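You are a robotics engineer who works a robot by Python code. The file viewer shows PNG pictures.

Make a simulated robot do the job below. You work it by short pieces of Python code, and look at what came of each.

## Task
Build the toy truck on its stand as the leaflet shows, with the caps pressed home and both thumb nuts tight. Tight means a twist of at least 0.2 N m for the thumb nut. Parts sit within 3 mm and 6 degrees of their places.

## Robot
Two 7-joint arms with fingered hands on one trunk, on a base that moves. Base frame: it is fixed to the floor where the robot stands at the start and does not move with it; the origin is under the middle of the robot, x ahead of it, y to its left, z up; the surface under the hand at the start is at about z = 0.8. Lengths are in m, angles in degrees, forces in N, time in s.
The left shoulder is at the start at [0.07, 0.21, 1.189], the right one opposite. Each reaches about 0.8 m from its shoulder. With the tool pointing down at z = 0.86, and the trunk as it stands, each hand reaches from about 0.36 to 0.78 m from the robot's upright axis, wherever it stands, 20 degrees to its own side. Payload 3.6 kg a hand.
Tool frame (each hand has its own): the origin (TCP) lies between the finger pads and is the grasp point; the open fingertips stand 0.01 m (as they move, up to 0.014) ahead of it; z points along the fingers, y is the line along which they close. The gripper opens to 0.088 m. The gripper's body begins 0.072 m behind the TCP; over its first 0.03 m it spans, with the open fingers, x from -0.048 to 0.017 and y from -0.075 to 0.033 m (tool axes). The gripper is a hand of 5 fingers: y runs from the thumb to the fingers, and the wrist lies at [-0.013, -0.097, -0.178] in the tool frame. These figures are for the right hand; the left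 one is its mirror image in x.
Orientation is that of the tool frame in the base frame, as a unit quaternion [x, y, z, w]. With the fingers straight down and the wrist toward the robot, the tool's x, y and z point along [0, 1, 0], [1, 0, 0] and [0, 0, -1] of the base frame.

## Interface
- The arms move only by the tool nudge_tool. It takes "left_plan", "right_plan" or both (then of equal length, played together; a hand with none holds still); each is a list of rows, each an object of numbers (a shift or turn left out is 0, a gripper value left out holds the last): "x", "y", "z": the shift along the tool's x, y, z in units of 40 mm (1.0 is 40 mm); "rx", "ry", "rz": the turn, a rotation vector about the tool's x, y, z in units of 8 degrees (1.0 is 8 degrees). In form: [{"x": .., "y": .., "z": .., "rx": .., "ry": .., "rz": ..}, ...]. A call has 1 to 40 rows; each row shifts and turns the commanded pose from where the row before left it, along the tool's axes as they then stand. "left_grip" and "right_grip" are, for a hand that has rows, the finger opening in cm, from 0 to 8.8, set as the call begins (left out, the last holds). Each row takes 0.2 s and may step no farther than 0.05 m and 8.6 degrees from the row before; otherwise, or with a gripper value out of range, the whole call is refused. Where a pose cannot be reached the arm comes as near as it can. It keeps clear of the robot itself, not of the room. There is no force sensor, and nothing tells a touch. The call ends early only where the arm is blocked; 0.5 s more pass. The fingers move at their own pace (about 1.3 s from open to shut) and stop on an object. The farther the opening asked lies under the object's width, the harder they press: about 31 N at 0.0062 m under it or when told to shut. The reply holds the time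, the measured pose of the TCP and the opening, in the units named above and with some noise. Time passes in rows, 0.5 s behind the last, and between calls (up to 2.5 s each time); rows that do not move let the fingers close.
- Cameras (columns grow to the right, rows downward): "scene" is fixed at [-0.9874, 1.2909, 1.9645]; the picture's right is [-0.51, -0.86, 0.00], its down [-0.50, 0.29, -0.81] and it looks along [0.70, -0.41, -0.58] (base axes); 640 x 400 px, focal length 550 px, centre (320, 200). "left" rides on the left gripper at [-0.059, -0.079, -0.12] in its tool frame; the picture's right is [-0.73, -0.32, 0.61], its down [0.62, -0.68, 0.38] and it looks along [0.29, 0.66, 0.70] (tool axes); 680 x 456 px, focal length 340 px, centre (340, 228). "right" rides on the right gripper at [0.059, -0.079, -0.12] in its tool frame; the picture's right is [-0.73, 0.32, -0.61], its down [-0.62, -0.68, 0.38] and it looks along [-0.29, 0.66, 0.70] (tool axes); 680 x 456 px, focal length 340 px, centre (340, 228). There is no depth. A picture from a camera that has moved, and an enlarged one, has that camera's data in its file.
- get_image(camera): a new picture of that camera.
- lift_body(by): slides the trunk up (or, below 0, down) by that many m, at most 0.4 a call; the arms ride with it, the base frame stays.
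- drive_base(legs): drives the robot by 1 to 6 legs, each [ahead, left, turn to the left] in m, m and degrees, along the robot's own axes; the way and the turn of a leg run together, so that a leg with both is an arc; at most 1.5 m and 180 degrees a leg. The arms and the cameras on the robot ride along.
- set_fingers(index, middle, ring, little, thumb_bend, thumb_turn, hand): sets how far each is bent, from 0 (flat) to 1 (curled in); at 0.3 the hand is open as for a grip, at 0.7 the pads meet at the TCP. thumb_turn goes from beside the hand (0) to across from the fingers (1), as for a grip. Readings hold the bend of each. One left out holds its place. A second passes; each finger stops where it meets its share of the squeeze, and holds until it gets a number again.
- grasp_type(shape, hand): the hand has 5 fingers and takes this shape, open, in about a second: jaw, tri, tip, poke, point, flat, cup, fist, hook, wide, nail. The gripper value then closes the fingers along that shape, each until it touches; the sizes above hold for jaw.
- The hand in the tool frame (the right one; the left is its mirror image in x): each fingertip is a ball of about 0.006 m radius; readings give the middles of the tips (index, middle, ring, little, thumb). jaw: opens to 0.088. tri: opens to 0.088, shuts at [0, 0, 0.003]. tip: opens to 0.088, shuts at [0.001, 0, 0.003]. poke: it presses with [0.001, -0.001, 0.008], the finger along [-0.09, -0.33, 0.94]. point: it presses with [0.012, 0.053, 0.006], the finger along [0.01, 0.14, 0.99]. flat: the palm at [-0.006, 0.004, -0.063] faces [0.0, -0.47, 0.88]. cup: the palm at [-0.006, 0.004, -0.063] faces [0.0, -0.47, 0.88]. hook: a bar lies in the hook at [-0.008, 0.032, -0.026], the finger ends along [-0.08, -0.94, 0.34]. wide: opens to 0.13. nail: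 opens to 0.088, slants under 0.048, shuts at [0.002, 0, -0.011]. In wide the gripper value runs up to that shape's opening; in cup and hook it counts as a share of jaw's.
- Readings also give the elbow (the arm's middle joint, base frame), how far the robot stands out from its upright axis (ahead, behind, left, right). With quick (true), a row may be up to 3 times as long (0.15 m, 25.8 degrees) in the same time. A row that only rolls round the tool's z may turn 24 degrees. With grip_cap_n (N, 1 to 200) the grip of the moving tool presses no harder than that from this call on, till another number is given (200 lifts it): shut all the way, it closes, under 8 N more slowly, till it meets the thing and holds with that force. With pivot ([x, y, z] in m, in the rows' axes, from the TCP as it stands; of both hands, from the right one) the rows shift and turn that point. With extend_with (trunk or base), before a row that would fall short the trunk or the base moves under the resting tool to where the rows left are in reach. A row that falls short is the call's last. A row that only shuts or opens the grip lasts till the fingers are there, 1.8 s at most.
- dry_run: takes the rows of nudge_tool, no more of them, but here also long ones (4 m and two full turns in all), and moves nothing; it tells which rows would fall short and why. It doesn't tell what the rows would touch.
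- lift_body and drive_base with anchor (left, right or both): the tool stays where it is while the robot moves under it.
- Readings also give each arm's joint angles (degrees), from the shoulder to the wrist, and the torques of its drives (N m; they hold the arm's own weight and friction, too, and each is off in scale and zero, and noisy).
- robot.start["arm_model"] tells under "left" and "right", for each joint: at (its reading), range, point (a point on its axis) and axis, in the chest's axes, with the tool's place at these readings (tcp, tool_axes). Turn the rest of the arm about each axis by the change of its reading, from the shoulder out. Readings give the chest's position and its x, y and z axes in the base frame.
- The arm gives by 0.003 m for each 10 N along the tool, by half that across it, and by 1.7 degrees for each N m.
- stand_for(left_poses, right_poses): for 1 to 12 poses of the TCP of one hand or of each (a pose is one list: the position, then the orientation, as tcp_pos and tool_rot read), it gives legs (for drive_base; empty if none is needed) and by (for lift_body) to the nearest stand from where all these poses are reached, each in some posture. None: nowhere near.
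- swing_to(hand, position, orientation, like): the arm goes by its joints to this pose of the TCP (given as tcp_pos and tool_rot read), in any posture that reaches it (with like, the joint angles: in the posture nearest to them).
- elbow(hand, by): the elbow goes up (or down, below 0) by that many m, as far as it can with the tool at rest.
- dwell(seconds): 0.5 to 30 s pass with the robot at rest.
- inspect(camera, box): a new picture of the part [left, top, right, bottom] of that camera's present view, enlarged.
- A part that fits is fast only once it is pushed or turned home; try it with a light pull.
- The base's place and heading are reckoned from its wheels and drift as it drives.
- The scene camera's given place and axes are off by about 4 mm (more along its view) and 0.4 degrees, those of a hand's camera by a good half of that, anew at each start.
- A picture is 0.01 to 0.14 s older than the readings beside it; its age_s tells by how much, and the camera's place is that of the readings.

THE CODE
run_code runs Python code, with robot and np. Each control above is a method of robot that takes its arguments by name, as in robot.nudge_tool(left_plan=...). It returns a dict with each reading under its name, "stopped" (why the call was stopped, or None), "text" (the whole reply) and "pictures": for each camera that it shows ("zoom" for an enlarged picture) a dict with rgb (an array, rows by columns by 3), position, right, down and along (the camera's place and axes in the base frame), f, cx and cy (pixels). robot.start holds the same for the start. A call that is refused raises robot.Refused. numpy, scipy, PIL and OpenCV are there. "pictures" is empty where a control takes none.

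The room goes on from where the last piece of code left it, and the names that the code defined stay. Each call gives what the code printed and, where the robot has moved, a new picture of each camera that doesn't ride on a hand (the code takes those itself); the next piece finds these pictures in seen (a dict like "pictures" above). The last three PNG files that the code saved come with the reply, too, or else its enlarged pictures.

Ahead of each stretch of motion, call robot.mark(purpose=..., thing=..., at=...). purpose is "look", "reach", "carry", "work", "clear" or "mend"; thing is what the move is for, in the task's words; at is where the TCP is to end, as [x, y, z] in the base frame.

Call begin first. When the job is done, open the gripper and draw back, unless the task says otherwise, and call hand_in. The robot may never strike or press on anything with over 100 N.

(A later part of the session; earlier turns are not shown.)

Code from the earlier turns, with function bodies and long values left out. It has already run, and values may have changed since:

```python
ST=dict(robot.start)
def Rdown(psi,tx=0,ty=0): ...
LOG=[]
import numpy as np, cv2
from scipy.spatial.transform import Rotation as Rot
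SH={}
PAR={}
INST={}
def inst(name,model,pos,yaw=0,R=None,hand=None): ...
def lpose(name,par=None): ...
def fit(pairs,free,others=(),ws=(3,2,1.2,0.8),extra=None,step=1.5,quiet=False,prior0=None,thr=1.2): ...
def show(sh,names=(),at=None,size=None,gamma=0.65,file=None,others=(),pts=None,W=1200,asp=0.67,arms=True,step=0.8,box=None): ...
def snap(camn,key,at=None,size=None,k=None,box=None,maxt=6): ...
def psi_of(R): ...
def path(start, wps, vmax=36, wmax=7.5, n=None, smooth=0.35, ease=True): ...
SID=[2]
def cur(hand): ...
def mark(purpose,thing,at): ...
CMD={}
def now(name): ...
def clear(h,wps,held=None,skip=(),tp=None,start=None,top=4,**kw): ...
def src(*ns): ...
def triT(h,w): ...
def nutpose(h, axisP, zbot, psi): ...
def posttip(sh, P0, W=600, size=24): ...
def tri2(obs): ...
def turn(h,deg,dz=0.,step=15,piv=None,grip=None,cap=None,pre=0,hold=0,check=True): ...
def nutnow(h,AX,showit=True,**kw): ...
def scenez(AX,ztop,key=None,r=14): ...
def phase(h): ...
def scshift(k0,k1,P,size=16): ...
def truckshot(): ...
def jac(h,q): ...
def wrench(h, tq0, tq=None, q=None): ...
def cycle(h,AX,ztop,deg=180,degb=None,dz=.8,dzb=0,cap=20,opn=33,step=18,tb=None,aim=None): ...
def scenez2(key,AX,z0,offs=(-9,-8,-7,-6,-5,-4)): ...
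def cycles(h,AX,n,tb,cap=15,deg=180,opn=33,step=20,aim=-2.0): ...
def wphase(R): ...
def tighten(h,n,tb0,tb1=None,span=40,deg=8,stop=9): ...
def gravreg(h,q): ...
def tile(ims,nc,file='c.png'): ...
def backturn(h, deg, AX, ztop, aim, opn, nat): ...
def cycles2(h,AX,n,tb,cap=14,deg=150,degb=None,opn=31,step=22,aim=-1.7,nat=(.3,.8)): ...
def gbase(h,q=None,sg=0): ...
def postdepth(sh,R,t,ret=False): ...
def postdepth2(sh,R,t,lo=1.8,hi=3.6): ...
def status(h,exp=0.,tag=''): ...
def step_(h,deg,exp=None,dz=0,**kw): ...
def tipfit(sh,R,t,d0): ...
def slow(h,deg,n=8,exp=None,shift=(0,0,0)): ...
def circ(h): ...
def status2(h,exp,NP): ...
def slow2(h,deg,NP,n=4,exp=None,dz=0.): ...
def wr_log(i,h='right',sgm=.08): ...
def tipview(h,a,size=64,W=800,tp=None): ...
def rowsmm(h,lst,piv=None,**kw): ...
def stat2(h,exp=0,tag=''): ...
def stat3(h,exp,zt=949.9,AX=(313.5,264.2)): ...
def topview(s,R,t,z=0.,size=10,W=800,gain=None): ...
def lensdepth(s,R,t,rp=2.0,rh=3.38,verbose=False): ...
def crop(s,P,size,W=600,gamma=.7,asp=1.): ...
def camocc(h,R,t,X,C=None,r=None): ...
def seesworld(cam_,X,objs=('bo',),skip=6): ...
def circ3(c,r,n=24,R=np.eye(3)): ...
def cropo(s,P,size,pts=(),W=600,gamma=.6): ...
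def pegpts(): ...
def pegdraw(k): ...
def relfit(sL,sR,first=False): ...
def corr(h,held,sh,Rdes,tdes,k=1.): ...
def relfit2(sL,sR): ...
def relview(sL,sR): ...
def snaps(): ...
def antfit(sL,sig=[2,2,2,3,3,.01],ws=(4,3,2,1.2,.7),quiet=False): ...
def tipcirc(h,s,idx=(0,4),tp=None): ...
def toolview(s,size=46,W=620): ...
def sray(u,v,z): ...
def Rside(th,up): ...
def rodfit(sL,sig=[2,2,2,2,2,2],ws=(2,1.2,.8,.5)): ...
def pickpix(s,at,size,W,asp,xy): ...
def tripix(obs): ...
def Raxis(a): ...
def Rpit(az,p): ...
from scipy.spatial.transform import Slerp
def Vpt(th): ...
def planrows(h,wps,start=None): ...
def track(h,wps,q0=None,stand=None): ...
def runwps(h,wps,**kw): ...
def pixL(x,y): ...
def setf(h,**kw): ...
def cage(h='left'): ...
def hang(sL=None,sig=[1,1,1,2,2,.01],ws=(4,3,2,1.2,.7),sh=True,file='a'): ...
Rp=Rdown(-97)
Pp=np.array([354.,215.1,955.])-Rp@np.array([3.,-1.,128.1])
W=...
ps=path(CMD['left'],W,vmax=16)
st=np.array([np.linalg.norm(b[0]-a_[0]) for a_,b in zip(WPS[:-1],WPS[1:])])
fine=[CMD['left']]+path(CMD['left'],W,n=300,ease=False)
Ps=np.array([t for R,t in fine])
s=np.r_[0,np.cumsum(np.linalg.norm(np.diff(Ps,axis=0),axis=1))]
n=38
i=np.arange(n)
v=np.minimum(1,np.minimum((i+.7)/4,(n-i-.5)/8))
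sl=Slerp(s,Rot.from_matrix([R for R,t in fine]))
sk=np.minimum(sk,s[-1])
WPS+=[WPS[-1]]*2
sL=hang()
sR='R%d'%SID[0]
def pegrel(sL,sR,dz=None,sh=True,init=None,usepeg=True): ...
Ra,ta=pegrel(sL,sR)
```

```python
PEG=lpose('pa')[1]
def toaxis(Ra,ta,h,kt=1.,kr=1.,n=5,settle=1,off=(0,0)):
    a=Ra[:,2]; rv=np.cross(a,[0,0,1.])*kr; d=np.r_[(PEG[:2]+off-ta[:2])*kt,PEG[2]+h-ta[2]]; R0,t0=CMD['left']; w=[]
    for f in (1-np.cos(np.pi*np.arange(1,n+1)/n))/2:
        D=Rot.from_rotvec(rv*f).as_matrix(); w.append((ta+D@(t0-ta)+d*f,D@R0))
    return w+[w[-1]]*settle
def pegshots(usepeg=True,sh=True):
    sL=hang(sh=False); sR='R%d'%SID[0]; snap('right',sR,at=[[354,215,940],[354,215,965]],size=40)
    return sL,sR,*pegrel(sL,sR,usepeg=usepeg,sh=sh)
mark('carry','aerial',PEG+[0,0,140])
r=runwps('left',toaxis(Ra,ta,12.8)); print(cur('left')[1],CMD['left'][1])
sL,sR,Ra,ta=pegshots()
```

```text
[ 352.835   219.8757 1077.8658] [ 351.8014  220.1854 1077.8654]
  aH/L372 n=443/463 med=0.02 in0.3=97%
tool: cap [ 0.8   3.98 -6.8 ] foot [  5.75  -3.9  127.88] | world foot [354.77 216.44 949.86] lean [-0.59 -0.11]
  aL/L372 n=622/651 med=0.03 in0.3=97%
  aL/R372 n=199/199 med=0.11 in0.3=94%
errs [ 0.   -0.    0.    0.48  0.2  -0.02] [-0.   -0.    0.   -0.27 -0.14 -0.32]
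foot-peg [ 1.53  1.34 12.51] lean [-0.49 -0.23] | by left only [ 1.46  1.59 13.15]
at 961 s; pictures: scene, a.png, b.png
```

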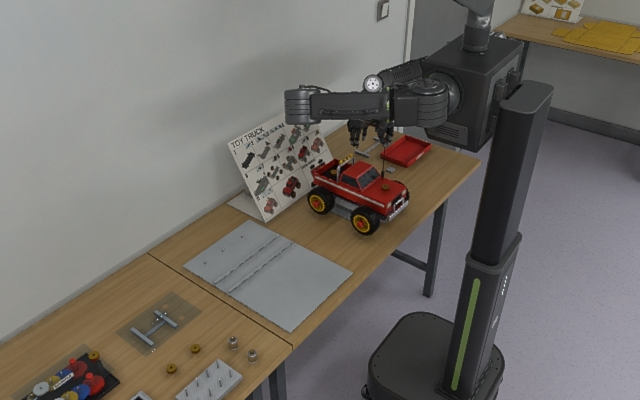

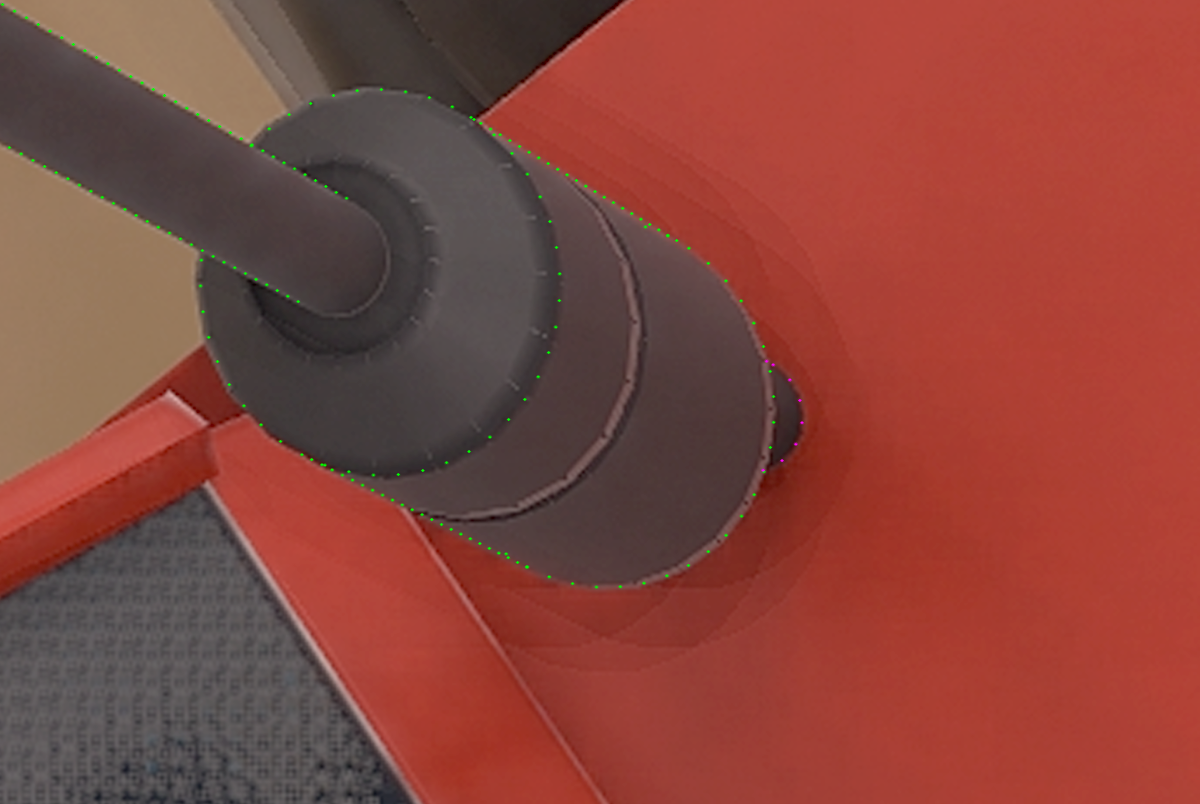

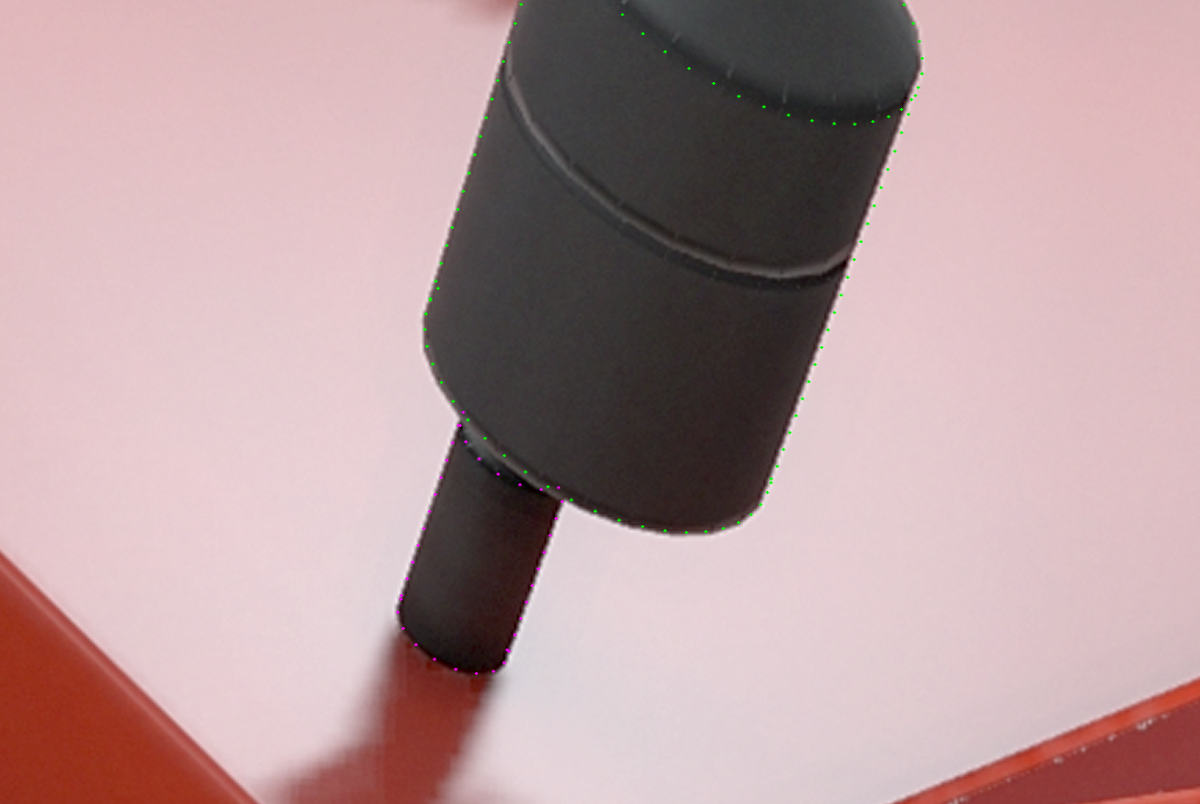

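```python
r=runwps('left',toaxis(Ra,ta,11.5,kt=.95,kr=0,n=2,settle=1)); print(cur('left')[1],CMD['left'][1])
sL,sR,Ra,ta=pegshots()
```

```text
[ 351.5491  217.777  1077.4221] [ 350.3475  218.9142 1076.8573]
  aH/L373 n=444/464 med=0.03 in0.3=97%
tool: cap [ 0.79  3.94 -6.81] foot [  5.46  -4.04 127.87] | world foot [353.33 214.69 949.42] lean [-0.53 -0.24]
  aL/L373 n=623/652 med=0.02 in0.3=97%
  aL/R373 n=195/195 med=0.05 in0.3=95%
errs [ 0.    0.    0.   -0.04  0.47 -0.19] [-0.   -0.    0.   -0.19 -0.29 -0.01]
foot-peg [-0.41 -0.09 11.95] lean [-0.46 -0.37] | by left only [-0.5   0.12 12.53]
at 962 s; pictures: scene, a.png, b.png
```

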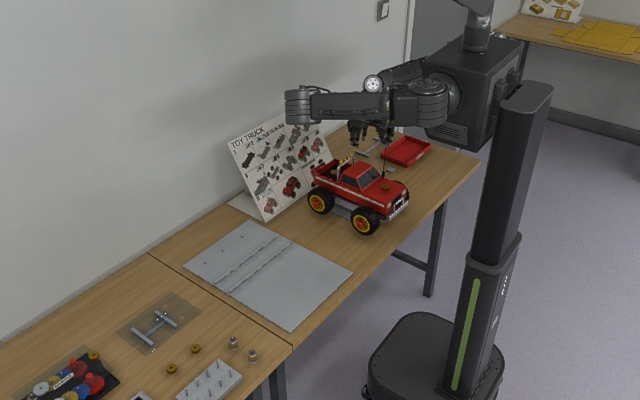

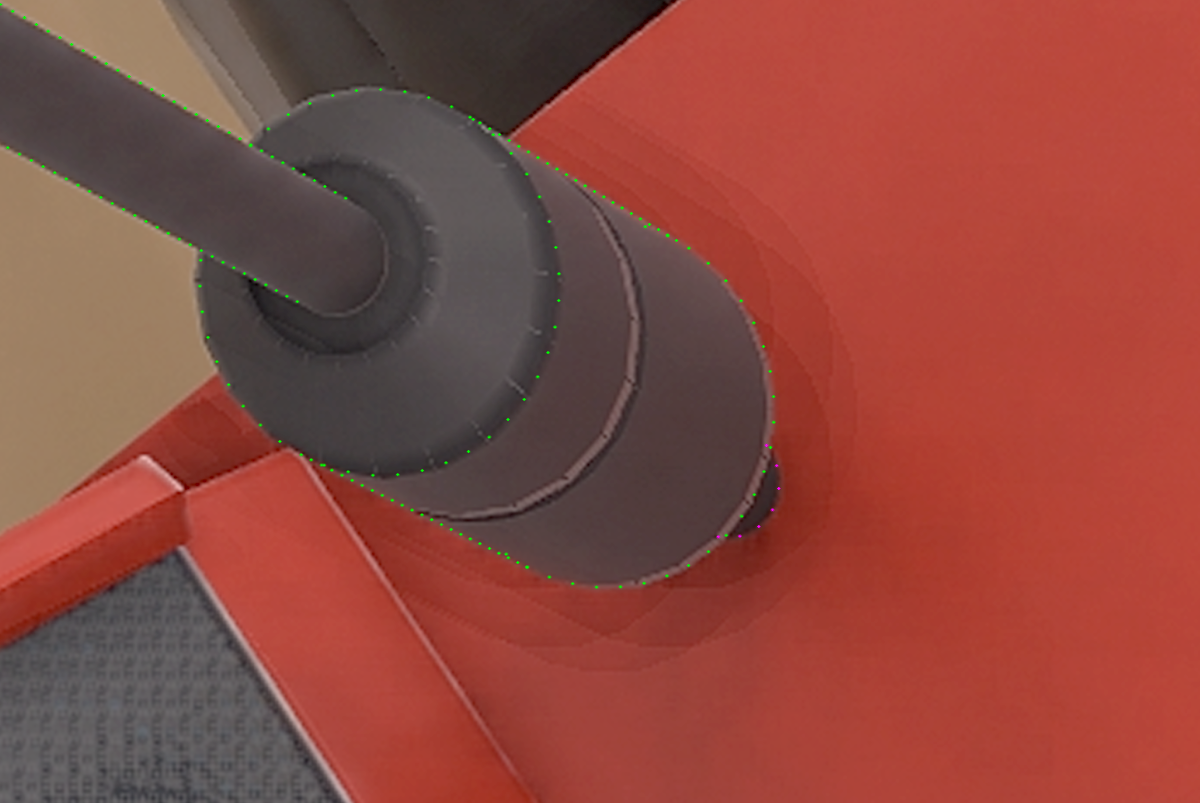

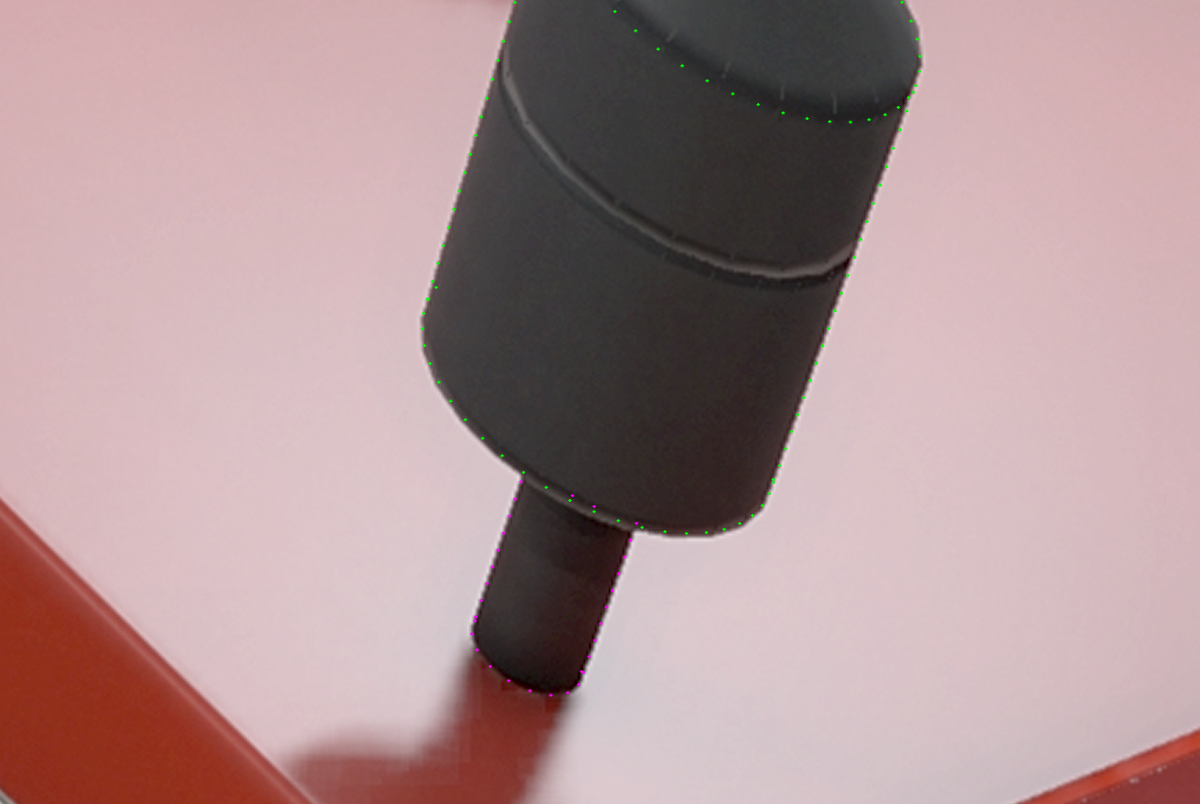

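```python
r=runwps('left',toaxis(Ra,ta,6.3,kt=.7,kr=0,n=5,settle=0)); print(cur('left')[1],CMD['left'][1])
sL='L%d'%SID[0]; sR='R%d'%SID[0]; sL=hang(sh=True); snap('right',sR,at=[[354,215,940],[354,215,965]],size=40); cage()
def pegR(sR,sh=True,file='b'):
    kR='err_%d_right'%SID[0]; PAR[kR]=PAR['err_373_right'].copy()
    Rw,tw=now('aH'); 
    fit([('pa',sR)],{kR:[.02,.02,.02,.7,.7,.7]},ws=(2,1.2,.7),step=.3,others=['aH'],quiet=True)
    inst('aL','ant2',tw,R=Rw); fit([('aL',sR)],{'pose_aL':[.7,.7,2,.5,.5,.5]},ws=(4,3,2,1.2,.7),step=.4); Ra,ta=lpose('aL'); print('right cam: foot-peg',(ta-PEG).round(2),np.degrees(Ra[:2,2]).round(2),PAR[kR].round(2))
    if sh: show(sR,['aL','pa'],at=ta+[0,0,4],size=55,file=file,others=['aL'])
    return Ra,ta
Ra,ta=pegR(sR)
```

```text
[ 351.419   219.232  1072.4017] [ 350.6362  218.9765 1071.2036]
  aH/L374 n=443/463 med=0.03 in0.3=97%
tool: cap [ 0.77  3.93 -6.84] foot [  5.66  -4.05 127.83] | world foot [353.41 215.92 944.44] lean [-0.63 -0.14]
centre [1.4 2.3] r 1.31 gaps IM,IT,MT [np.float64(1.2), np.float64(-0.7), np.float64(1.2)] z [3.4 3.  1.7]
  aL/R374 n=270/270 med=0.03 in0.3=90%
right cam: foot-peg [-0.5   0.07  6.89] [-0.84 -0.14] [-0.   -0.    0.   -0.17 -0.32 -0.08]
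at 964 s; pictures: scene, a.png, b.png
```

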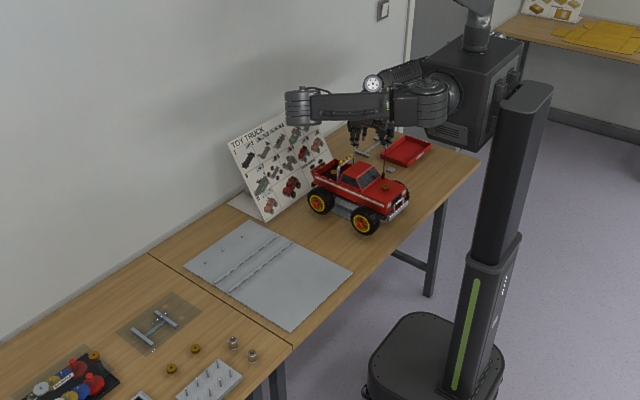

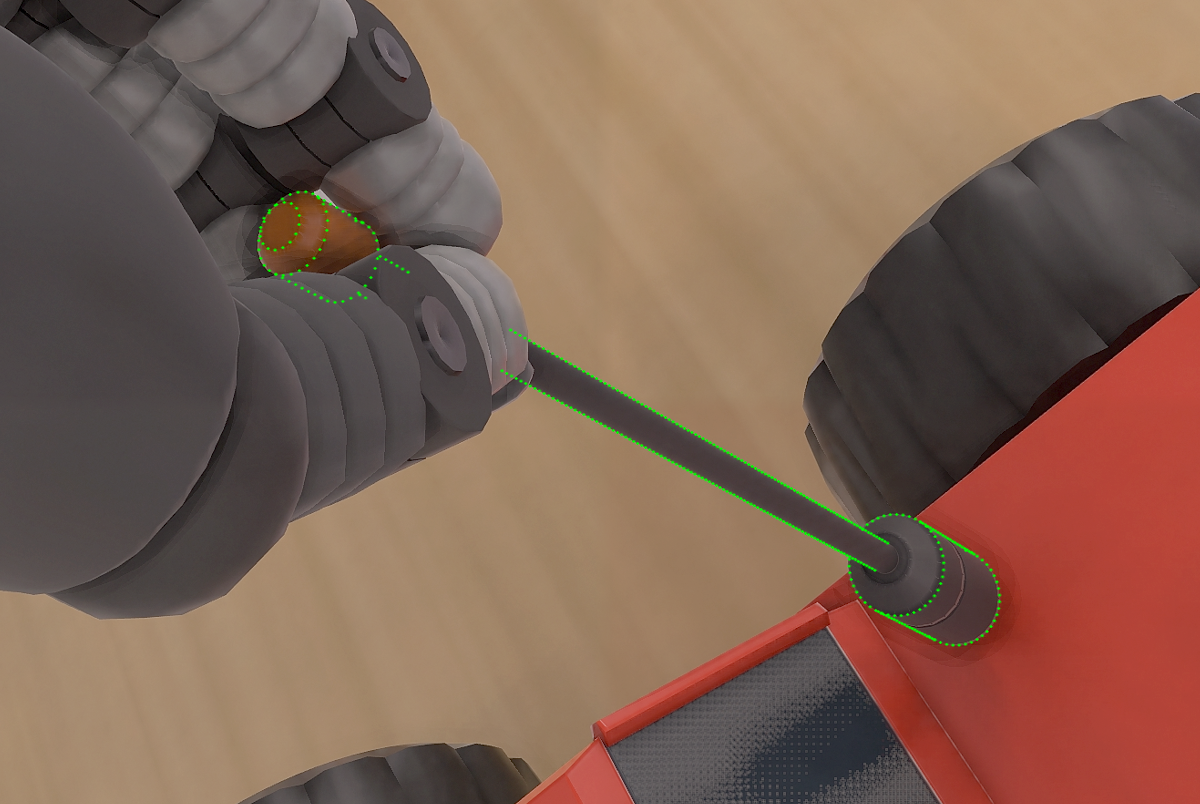

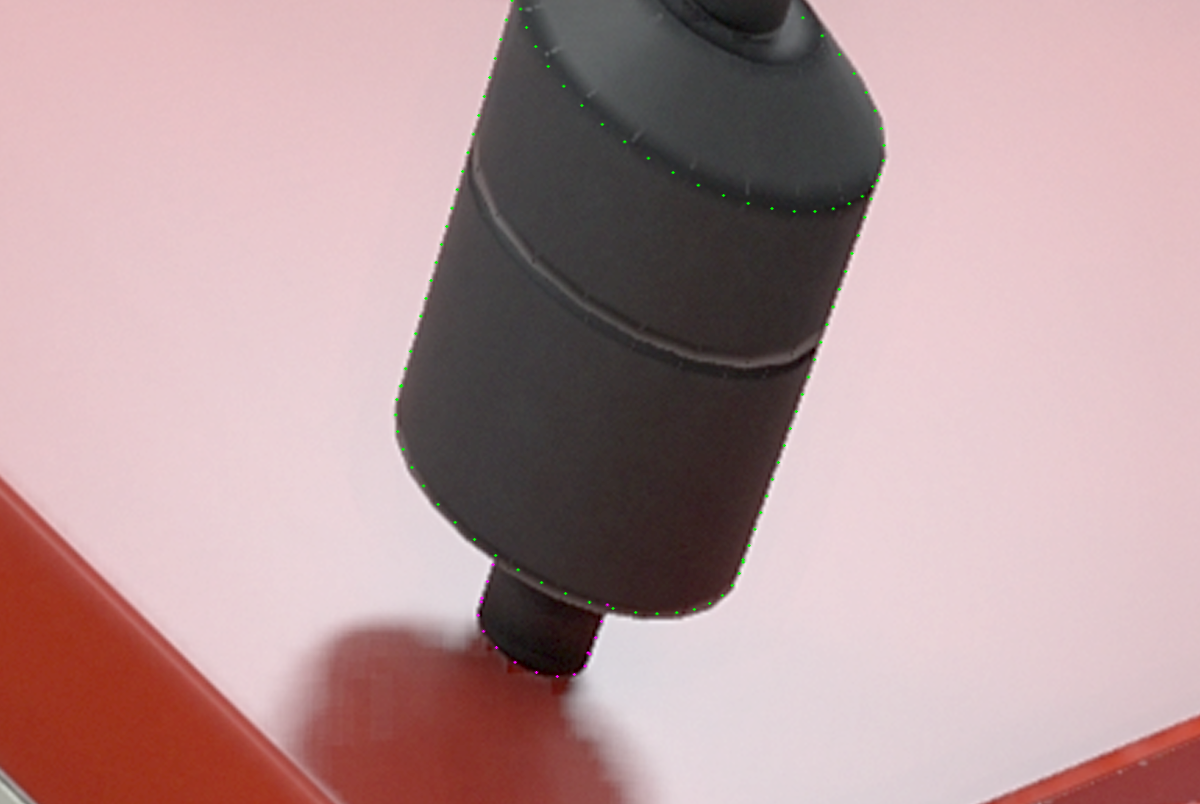

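```python
mark('work','aerial',PEG+[0,0,126])
i0=len(LOG)-1
r=runwps('left',toaxis(Ra,ta,-1.8,kt=1,kr=0,n=7,settle=1,off=(.4,0))); print(cur('left')[1],CMD['left'][1])
sR='R%d'%SID[0]; sL=hang(sh=True,sig=[1,1,3,2,2,.01]); snap('right',sR,at=[[354,215,940],[354,215,965]],size=40); cage()
print(np.array(LOG[-1]['left_joint torques'])-np.array(LOG[i0]['left_joint torques']))
def pegR2(sR,z0,sh=True,file='b'):
    kR='err_%d_right'%SID[0]; PAR[kR]=PAR['err_374_right'].copy()
    fit([('bdR',sR)],{kR:[.02,.02,.02,.7,.7,.7]},ws=(2,1.2,.7),step=.5,others=['aL'],quiet=True); print(PAR[kR].round(2))
    inst('aL','ant2',PEG+[0,0,z0],R=np.eye(3)); fit([('aL',sR)],{'pose_aL':[.4,.4,3,1,1,1]},ws=(4,3,2,1.2,.7),step=.4); Ra,ta=lpose('aL'); print('right cam: foot-peg',(ta-PEG).round(2),np.degrees(Ra[:2,2]).round(2))
    if sh: show(sR,['aL','bdR'],at=ta+[0,0,6],size=65,file=file,others=['aL'])
    return Ra,ta
Ra,ta=pegR2(sR,1)
```

```text
[ 351.9919  218.5405 1063.5411] [ 351.5378  218.9105 1062.5161]
  aH/L375 n=441/463 med=0.02 in0.3=99%
tool: cap [ 0.7   4.05 -9.09] foot [  5.1   -3.76 125.62] | world foot [353.45 215.41 937.81] lean [-0.41 -0.22]
centre [1.4 2.3] r 1.31 gaps IM,IT,MT [np.float64(1.2), np.float64(-0.7), np.float64(1.2)] z [3.4 3.  1.7]
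[-0.15  0.01  0.02  0.1  -0.11 -0.06  0.01]
[ 0.    0.   -0.    0.52  0.52  0.22]
  aL/R375 n=306/306 med=0.04 in0.3=95%
right cam: foot-peg [1.03 0.6  0.54] [-0.31 -0.57]
at 966 s; pictures: scene, a.png, b.png
```

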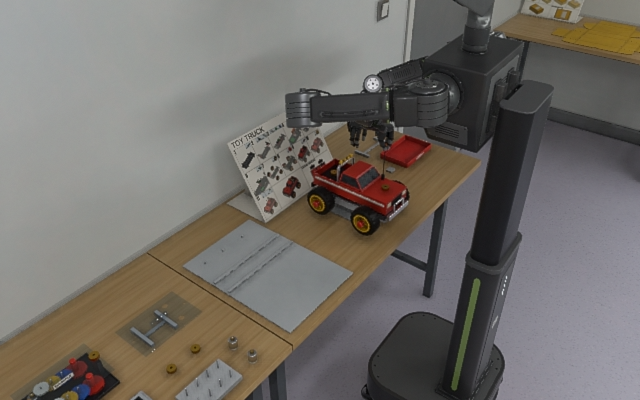

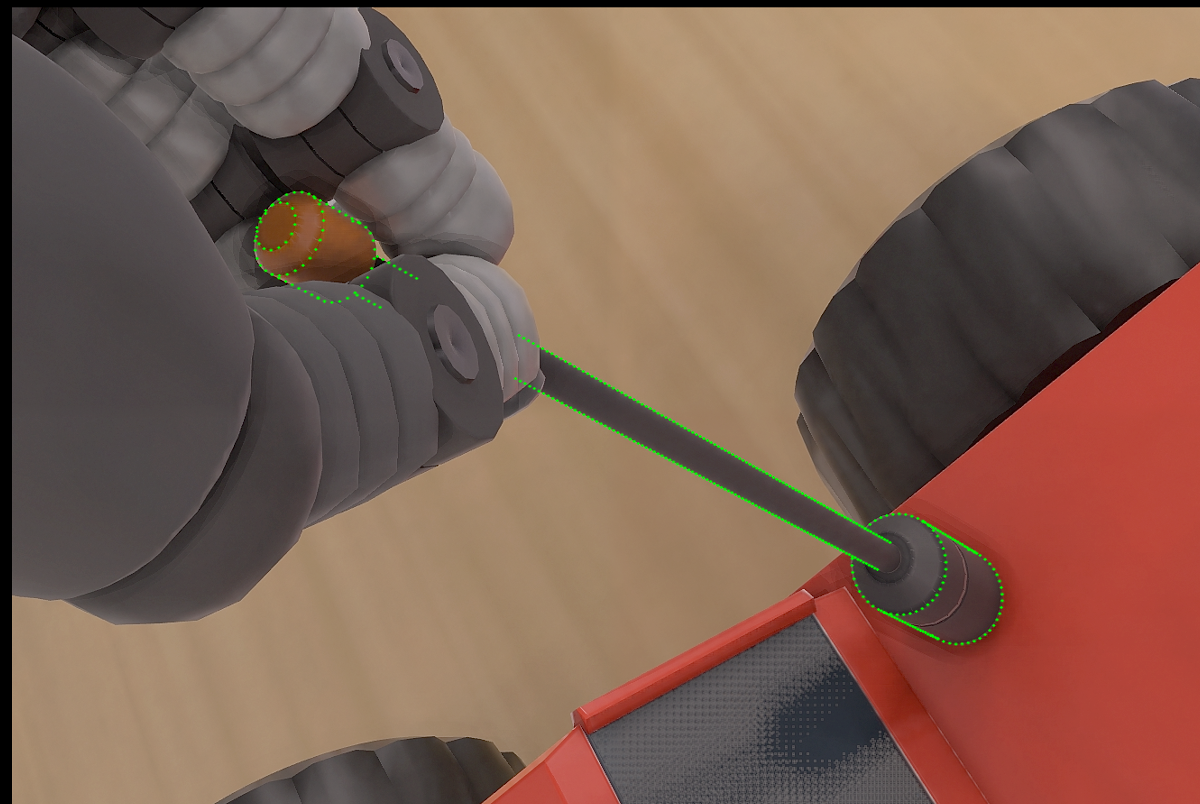

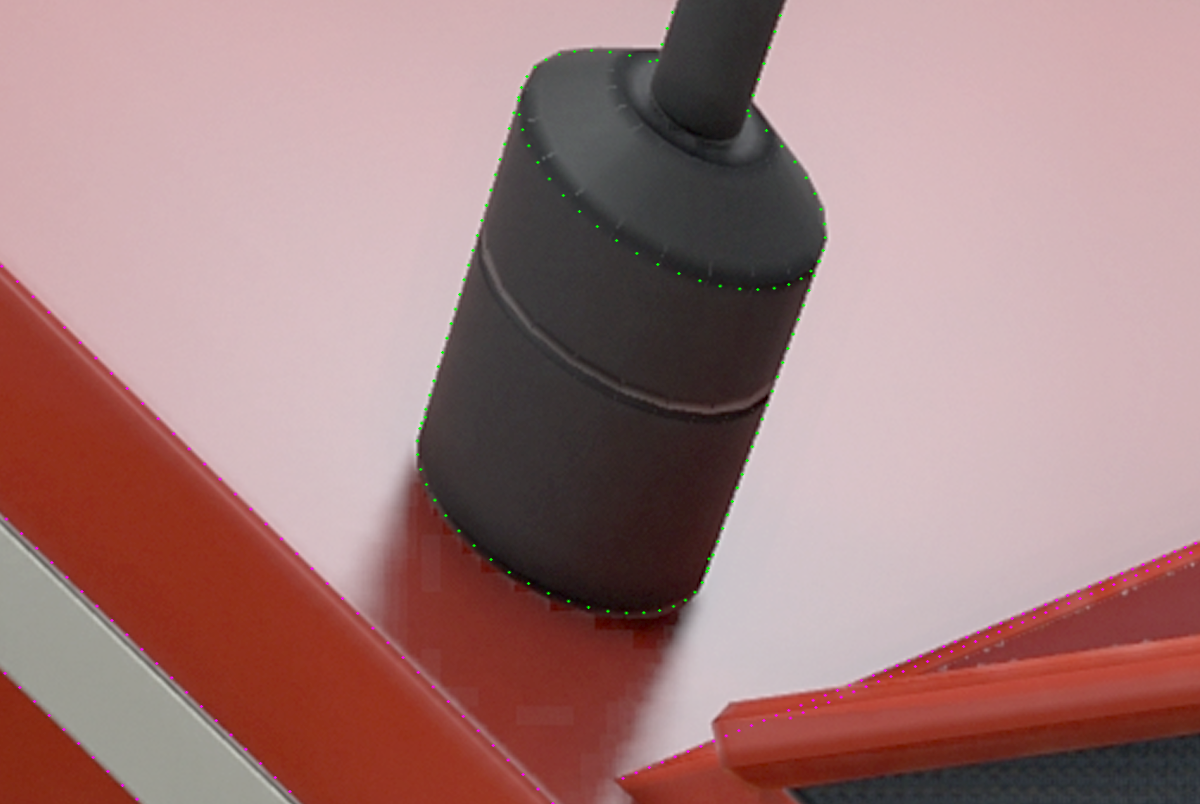

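```python
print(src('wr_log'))
for i in range(len(LOG)-5,len(LOG)):
    print(i,wr_log(i,'left'))
def vmove(dzs,dxy=(0,0),**kw):
    R0,t0=CMD['left']; c=np.cumsum(dzs); tot=np.cumsum(np.abs(dzs)); tot=tot/max(tot[-1],1e-9)
    return runwps('left',[(t0+[dxy[0]*f,dxy[1]*f,z],R0) for z,f in zip(c,tot)],**kw)
mark('work','aerial',PEG+[0,0,78])
r=vmove([-1.5,-3,-4,-4.5,-4.5,-4.5,-4.5,-4,-3.5,-3,-2,-1],dxy=(.3,0)); print(cur('left')[1],CMD['left'][1]); print(wr_log(len(LOG)-1,'left')); cage()
sL='L%d'%SID[0]; sR='R%d'%SID[0]; sS='S%d'%SID[0]
snap('left',sL,maxt=6); snap('right',sR,at=[[354,215,940],[354,215,965]],size=40); snap('scene',sS,at=[[354,215,1020]],size=220)
tile([cv2.resize(SH[sL]['img'],(1360,912)),],1,'a.png'); tile([crop(sS,(354,215,1020),240,W=900),crop(sR,(354,215,950),60,W=900)],2,'b.png')
```

```text
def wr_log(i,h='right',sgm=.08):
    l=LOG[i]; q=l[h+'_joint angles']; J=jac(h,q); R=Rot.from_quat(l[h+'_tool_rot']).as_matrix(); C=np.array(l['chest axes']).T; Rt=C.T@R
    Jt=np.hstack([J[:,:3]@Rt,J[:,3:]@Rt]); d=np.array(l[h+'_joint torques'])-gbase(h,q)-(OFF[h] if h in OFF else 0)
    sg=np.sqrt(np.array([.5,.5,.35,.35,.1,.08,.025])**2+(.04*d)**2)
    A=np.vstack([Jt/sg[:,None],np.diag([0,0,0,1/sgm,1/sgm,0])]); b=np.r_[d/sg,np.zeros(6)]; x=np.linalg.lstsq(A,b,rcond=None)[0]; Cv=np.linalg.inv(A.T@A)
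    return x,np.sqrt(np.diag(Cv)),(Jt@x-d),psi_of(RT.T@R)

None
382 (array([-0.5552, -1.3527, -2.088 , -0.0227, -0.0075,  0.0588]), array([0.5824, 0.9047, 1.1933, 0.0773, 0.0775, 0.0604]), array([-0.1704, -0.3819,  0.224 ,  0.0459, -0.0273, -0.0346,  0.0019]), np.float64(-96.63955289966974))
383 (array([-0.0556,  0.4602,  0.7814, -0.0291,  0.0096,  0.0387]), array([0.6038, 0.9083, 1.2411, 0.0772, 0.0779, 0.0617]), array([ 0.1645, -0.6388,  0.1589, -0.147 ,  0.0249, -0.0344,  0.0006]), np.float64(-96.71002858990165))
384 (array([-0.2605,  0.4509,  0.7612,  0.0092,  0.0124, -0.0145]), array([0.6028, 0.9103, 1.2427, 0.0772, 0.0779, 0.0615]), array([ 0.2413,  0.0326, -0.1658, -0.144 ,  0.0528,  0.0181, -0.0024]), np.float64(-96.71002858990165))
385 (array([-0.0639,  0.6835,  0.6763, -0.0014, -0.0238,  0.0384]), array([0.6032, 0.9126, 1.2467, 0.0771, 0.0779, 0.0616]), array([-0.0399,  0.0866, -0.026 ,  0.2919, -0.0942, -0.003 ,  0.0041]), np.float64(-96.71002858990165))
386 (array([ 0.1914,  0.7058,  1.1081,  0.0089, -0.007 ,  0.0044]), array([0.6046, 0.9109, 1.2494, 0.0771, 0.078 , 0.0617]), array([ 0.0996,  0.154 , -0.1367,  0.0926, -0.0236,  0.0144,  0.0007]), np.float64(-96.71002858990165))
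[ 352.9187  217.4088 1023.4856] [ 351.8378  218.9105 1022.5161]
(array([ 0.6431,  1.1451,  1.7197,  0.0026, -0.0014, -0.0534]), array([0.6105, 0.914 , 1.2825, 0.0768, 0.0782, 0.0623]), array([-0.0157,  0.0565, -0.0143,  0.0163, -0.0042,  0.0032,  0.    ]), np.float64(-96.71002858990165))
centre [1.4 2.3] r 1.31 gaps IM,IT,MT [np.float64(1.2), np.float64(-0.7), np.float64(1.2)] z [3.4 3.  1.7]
at 968 s; pictures: scene, a.png, b.png
```

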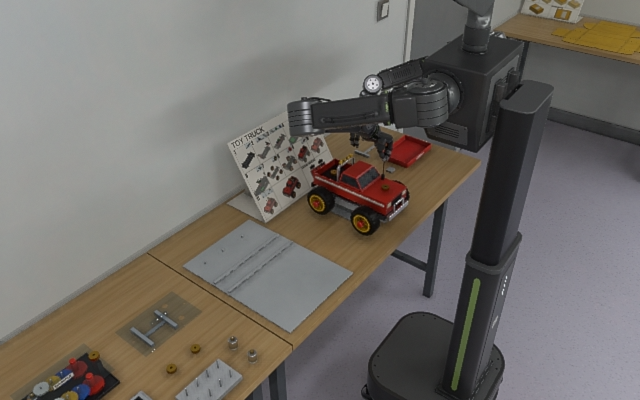

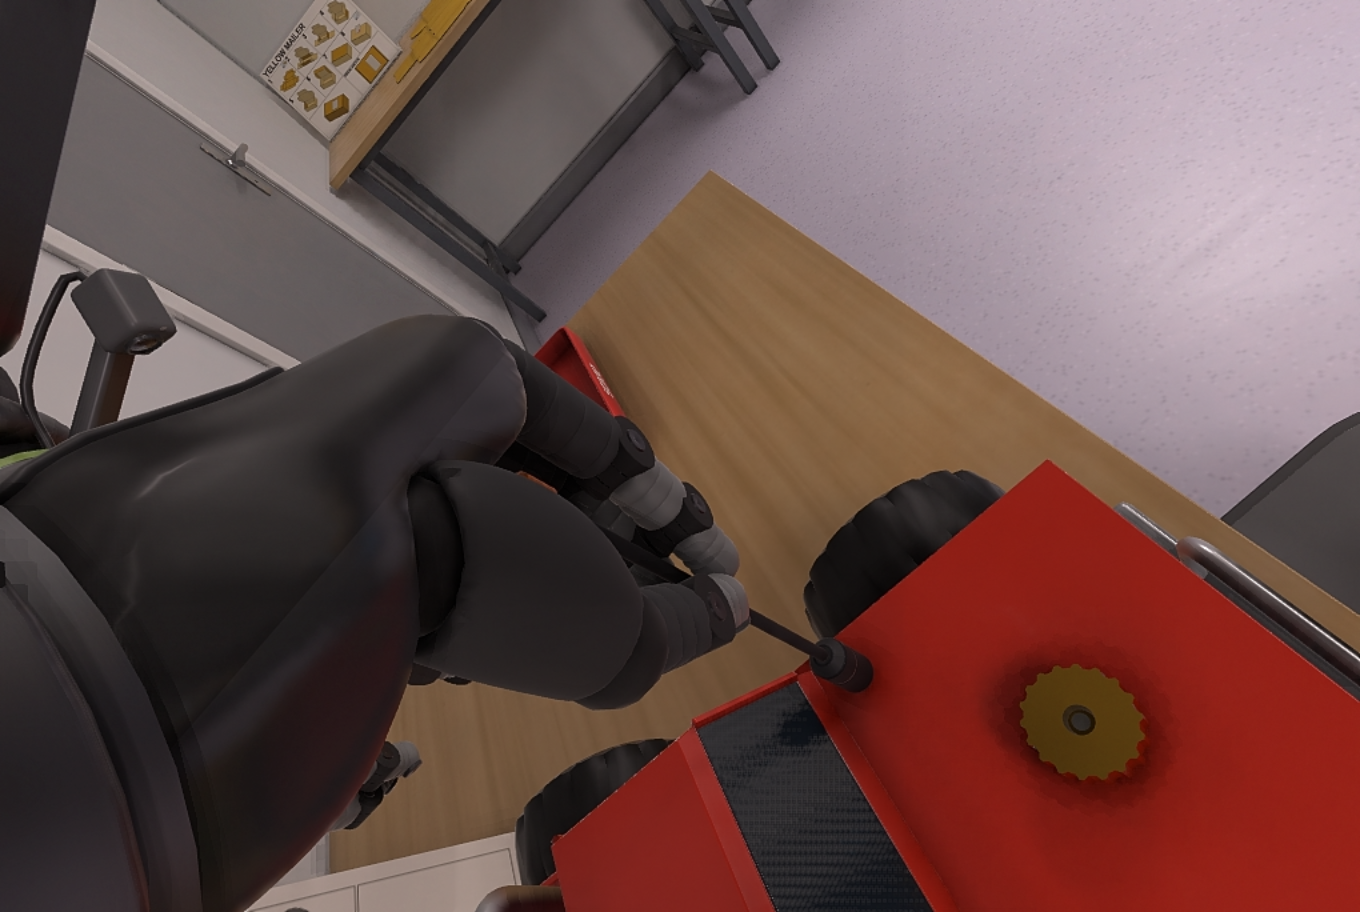

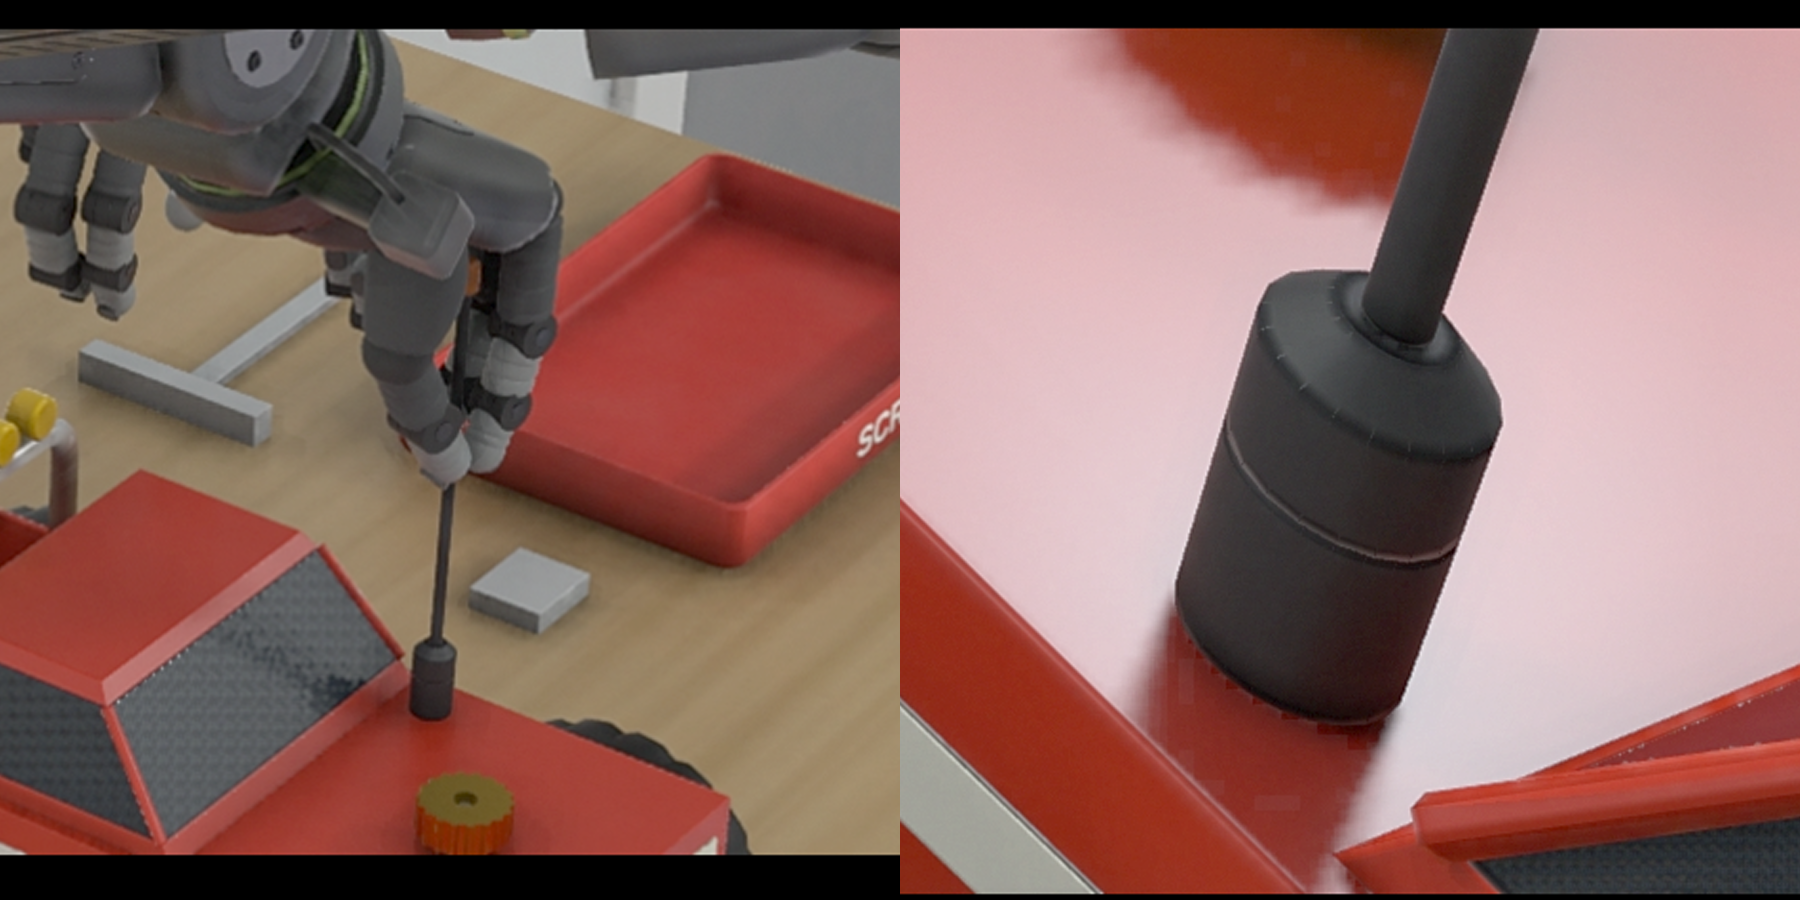

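```python
r=vmove([-2,-2,-2,-1.5,-1,-.5],dxy=(-.3,1.2)); print(cur('left')[1],CMD['left'][1]); print(wr_log(len(LOG)-1,'left')[0].round(2))
sL='L%d'%SID[0]; sR='R%d'%SID[0]; sS='S%d'%SID[0]
snap('right',sR,at=[[354,215,940],[354,215,965]],size=40); snap('scene',sS,at=[[354,215,1020]],size=220)
tile([crop(sS,(354,215,1020),200,W=900),crop(sR,(354,215,950),60,W=900)],2,'b.png')
```

```text
[ 353.0839  219.1153 1014.825 ] [ 351.5378  220.1105 1013.5161]
[-0.47 -0.76 -0.31 -0.02  0.02 -0.04]
at 970 s; pictures: scene, b.png
```

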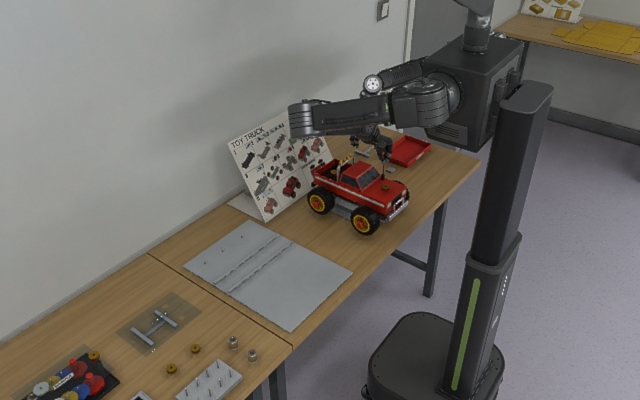

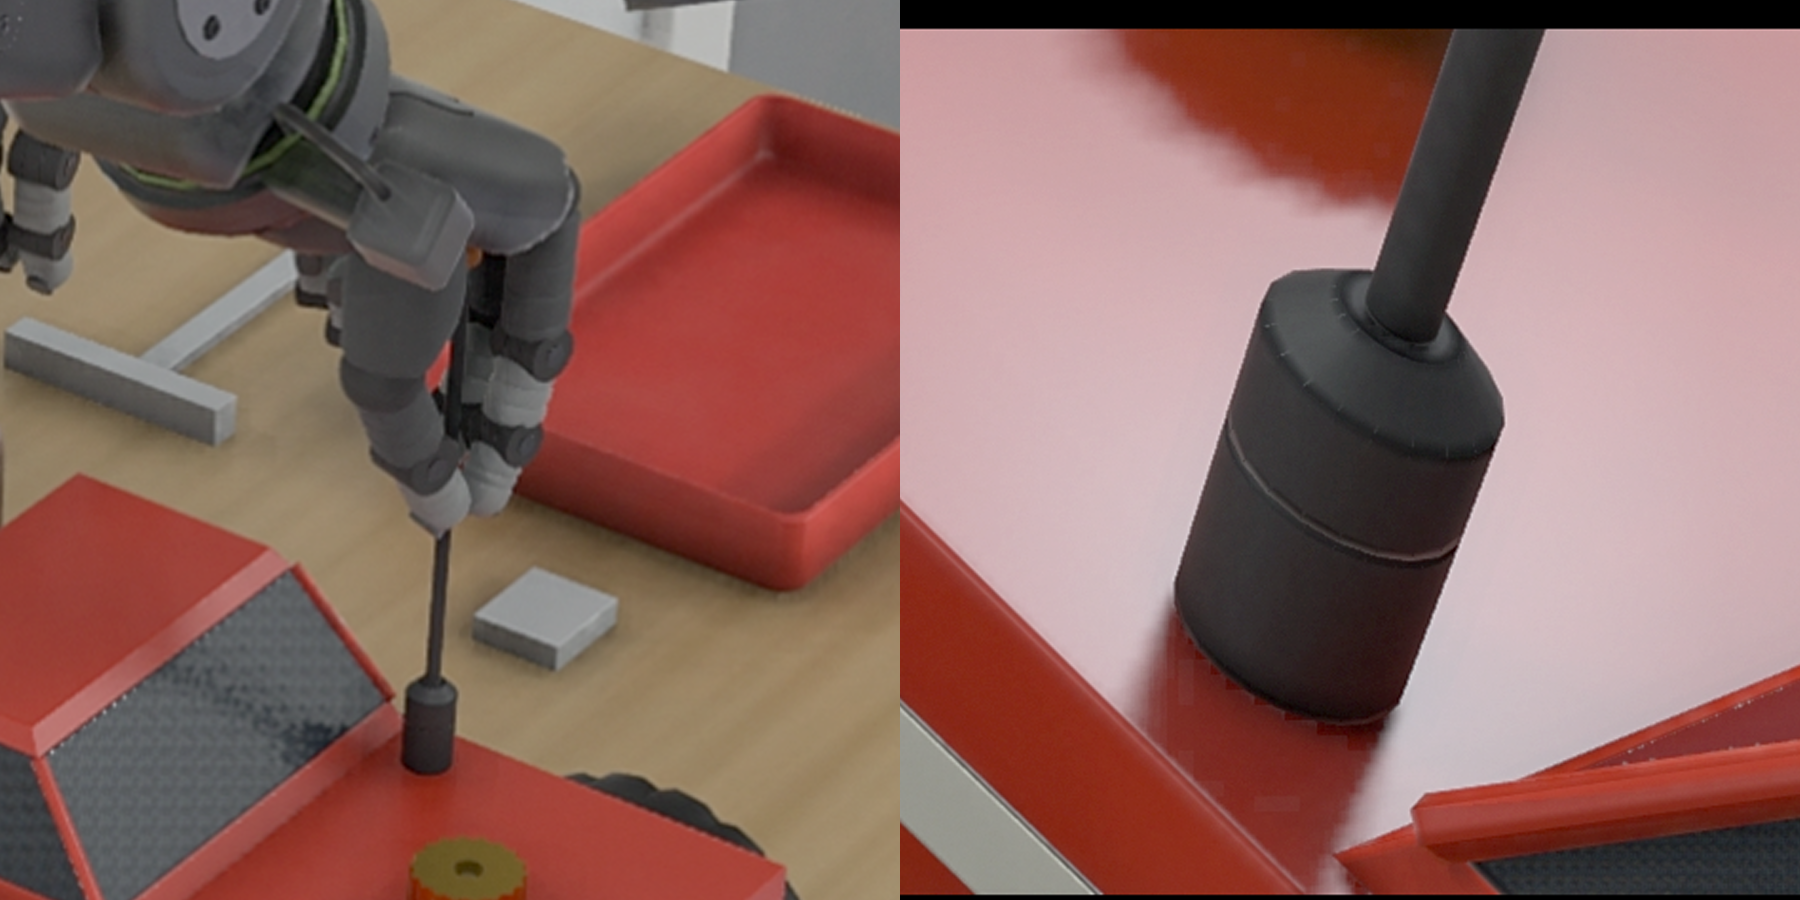

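```python
for it in range(2):
    r=vmove([-1,-1,-1]); F=wr_log(len(LOG)-1,'left')[0]; print(cur('left')[1].round(1),CMD['left'][1].round(1),F.round(2),ST['left_bend'])
    if abs(F[2])>5: break
sL='L%d'%SID[0]; sR='R%d'%SID[0]; sS='S%d'%SID[0]
snap('right',sR,at=[[354,215,940],[354,215,965]],size=40); snap('scene',sS,at=[[354,215,1020]],size=220)
tile([crop(sS,(354,215,1020),200,W=900),crop(sR,(354,215,950),60,W=900)],2,'b.png')
```

```text
[ 351.3  220.3 1010.9] [ 351.5  220.1 1010.5] [ 0.07 -0.3  -0.69 -0.01 -0.    0.01] [0.68, 0.71, 0.95, 0.96, 0.7, 1.0]
[ 352.2  220.1 1010.5] [ 351.5  220.1 1007.5] [ 0.58  2.03  4.08  0.   -0.01  0.05] [0.68, 0.71, 0.95, 0.96, 0.73, 1.0]
at 972 s; pictures: scene, b.png
```

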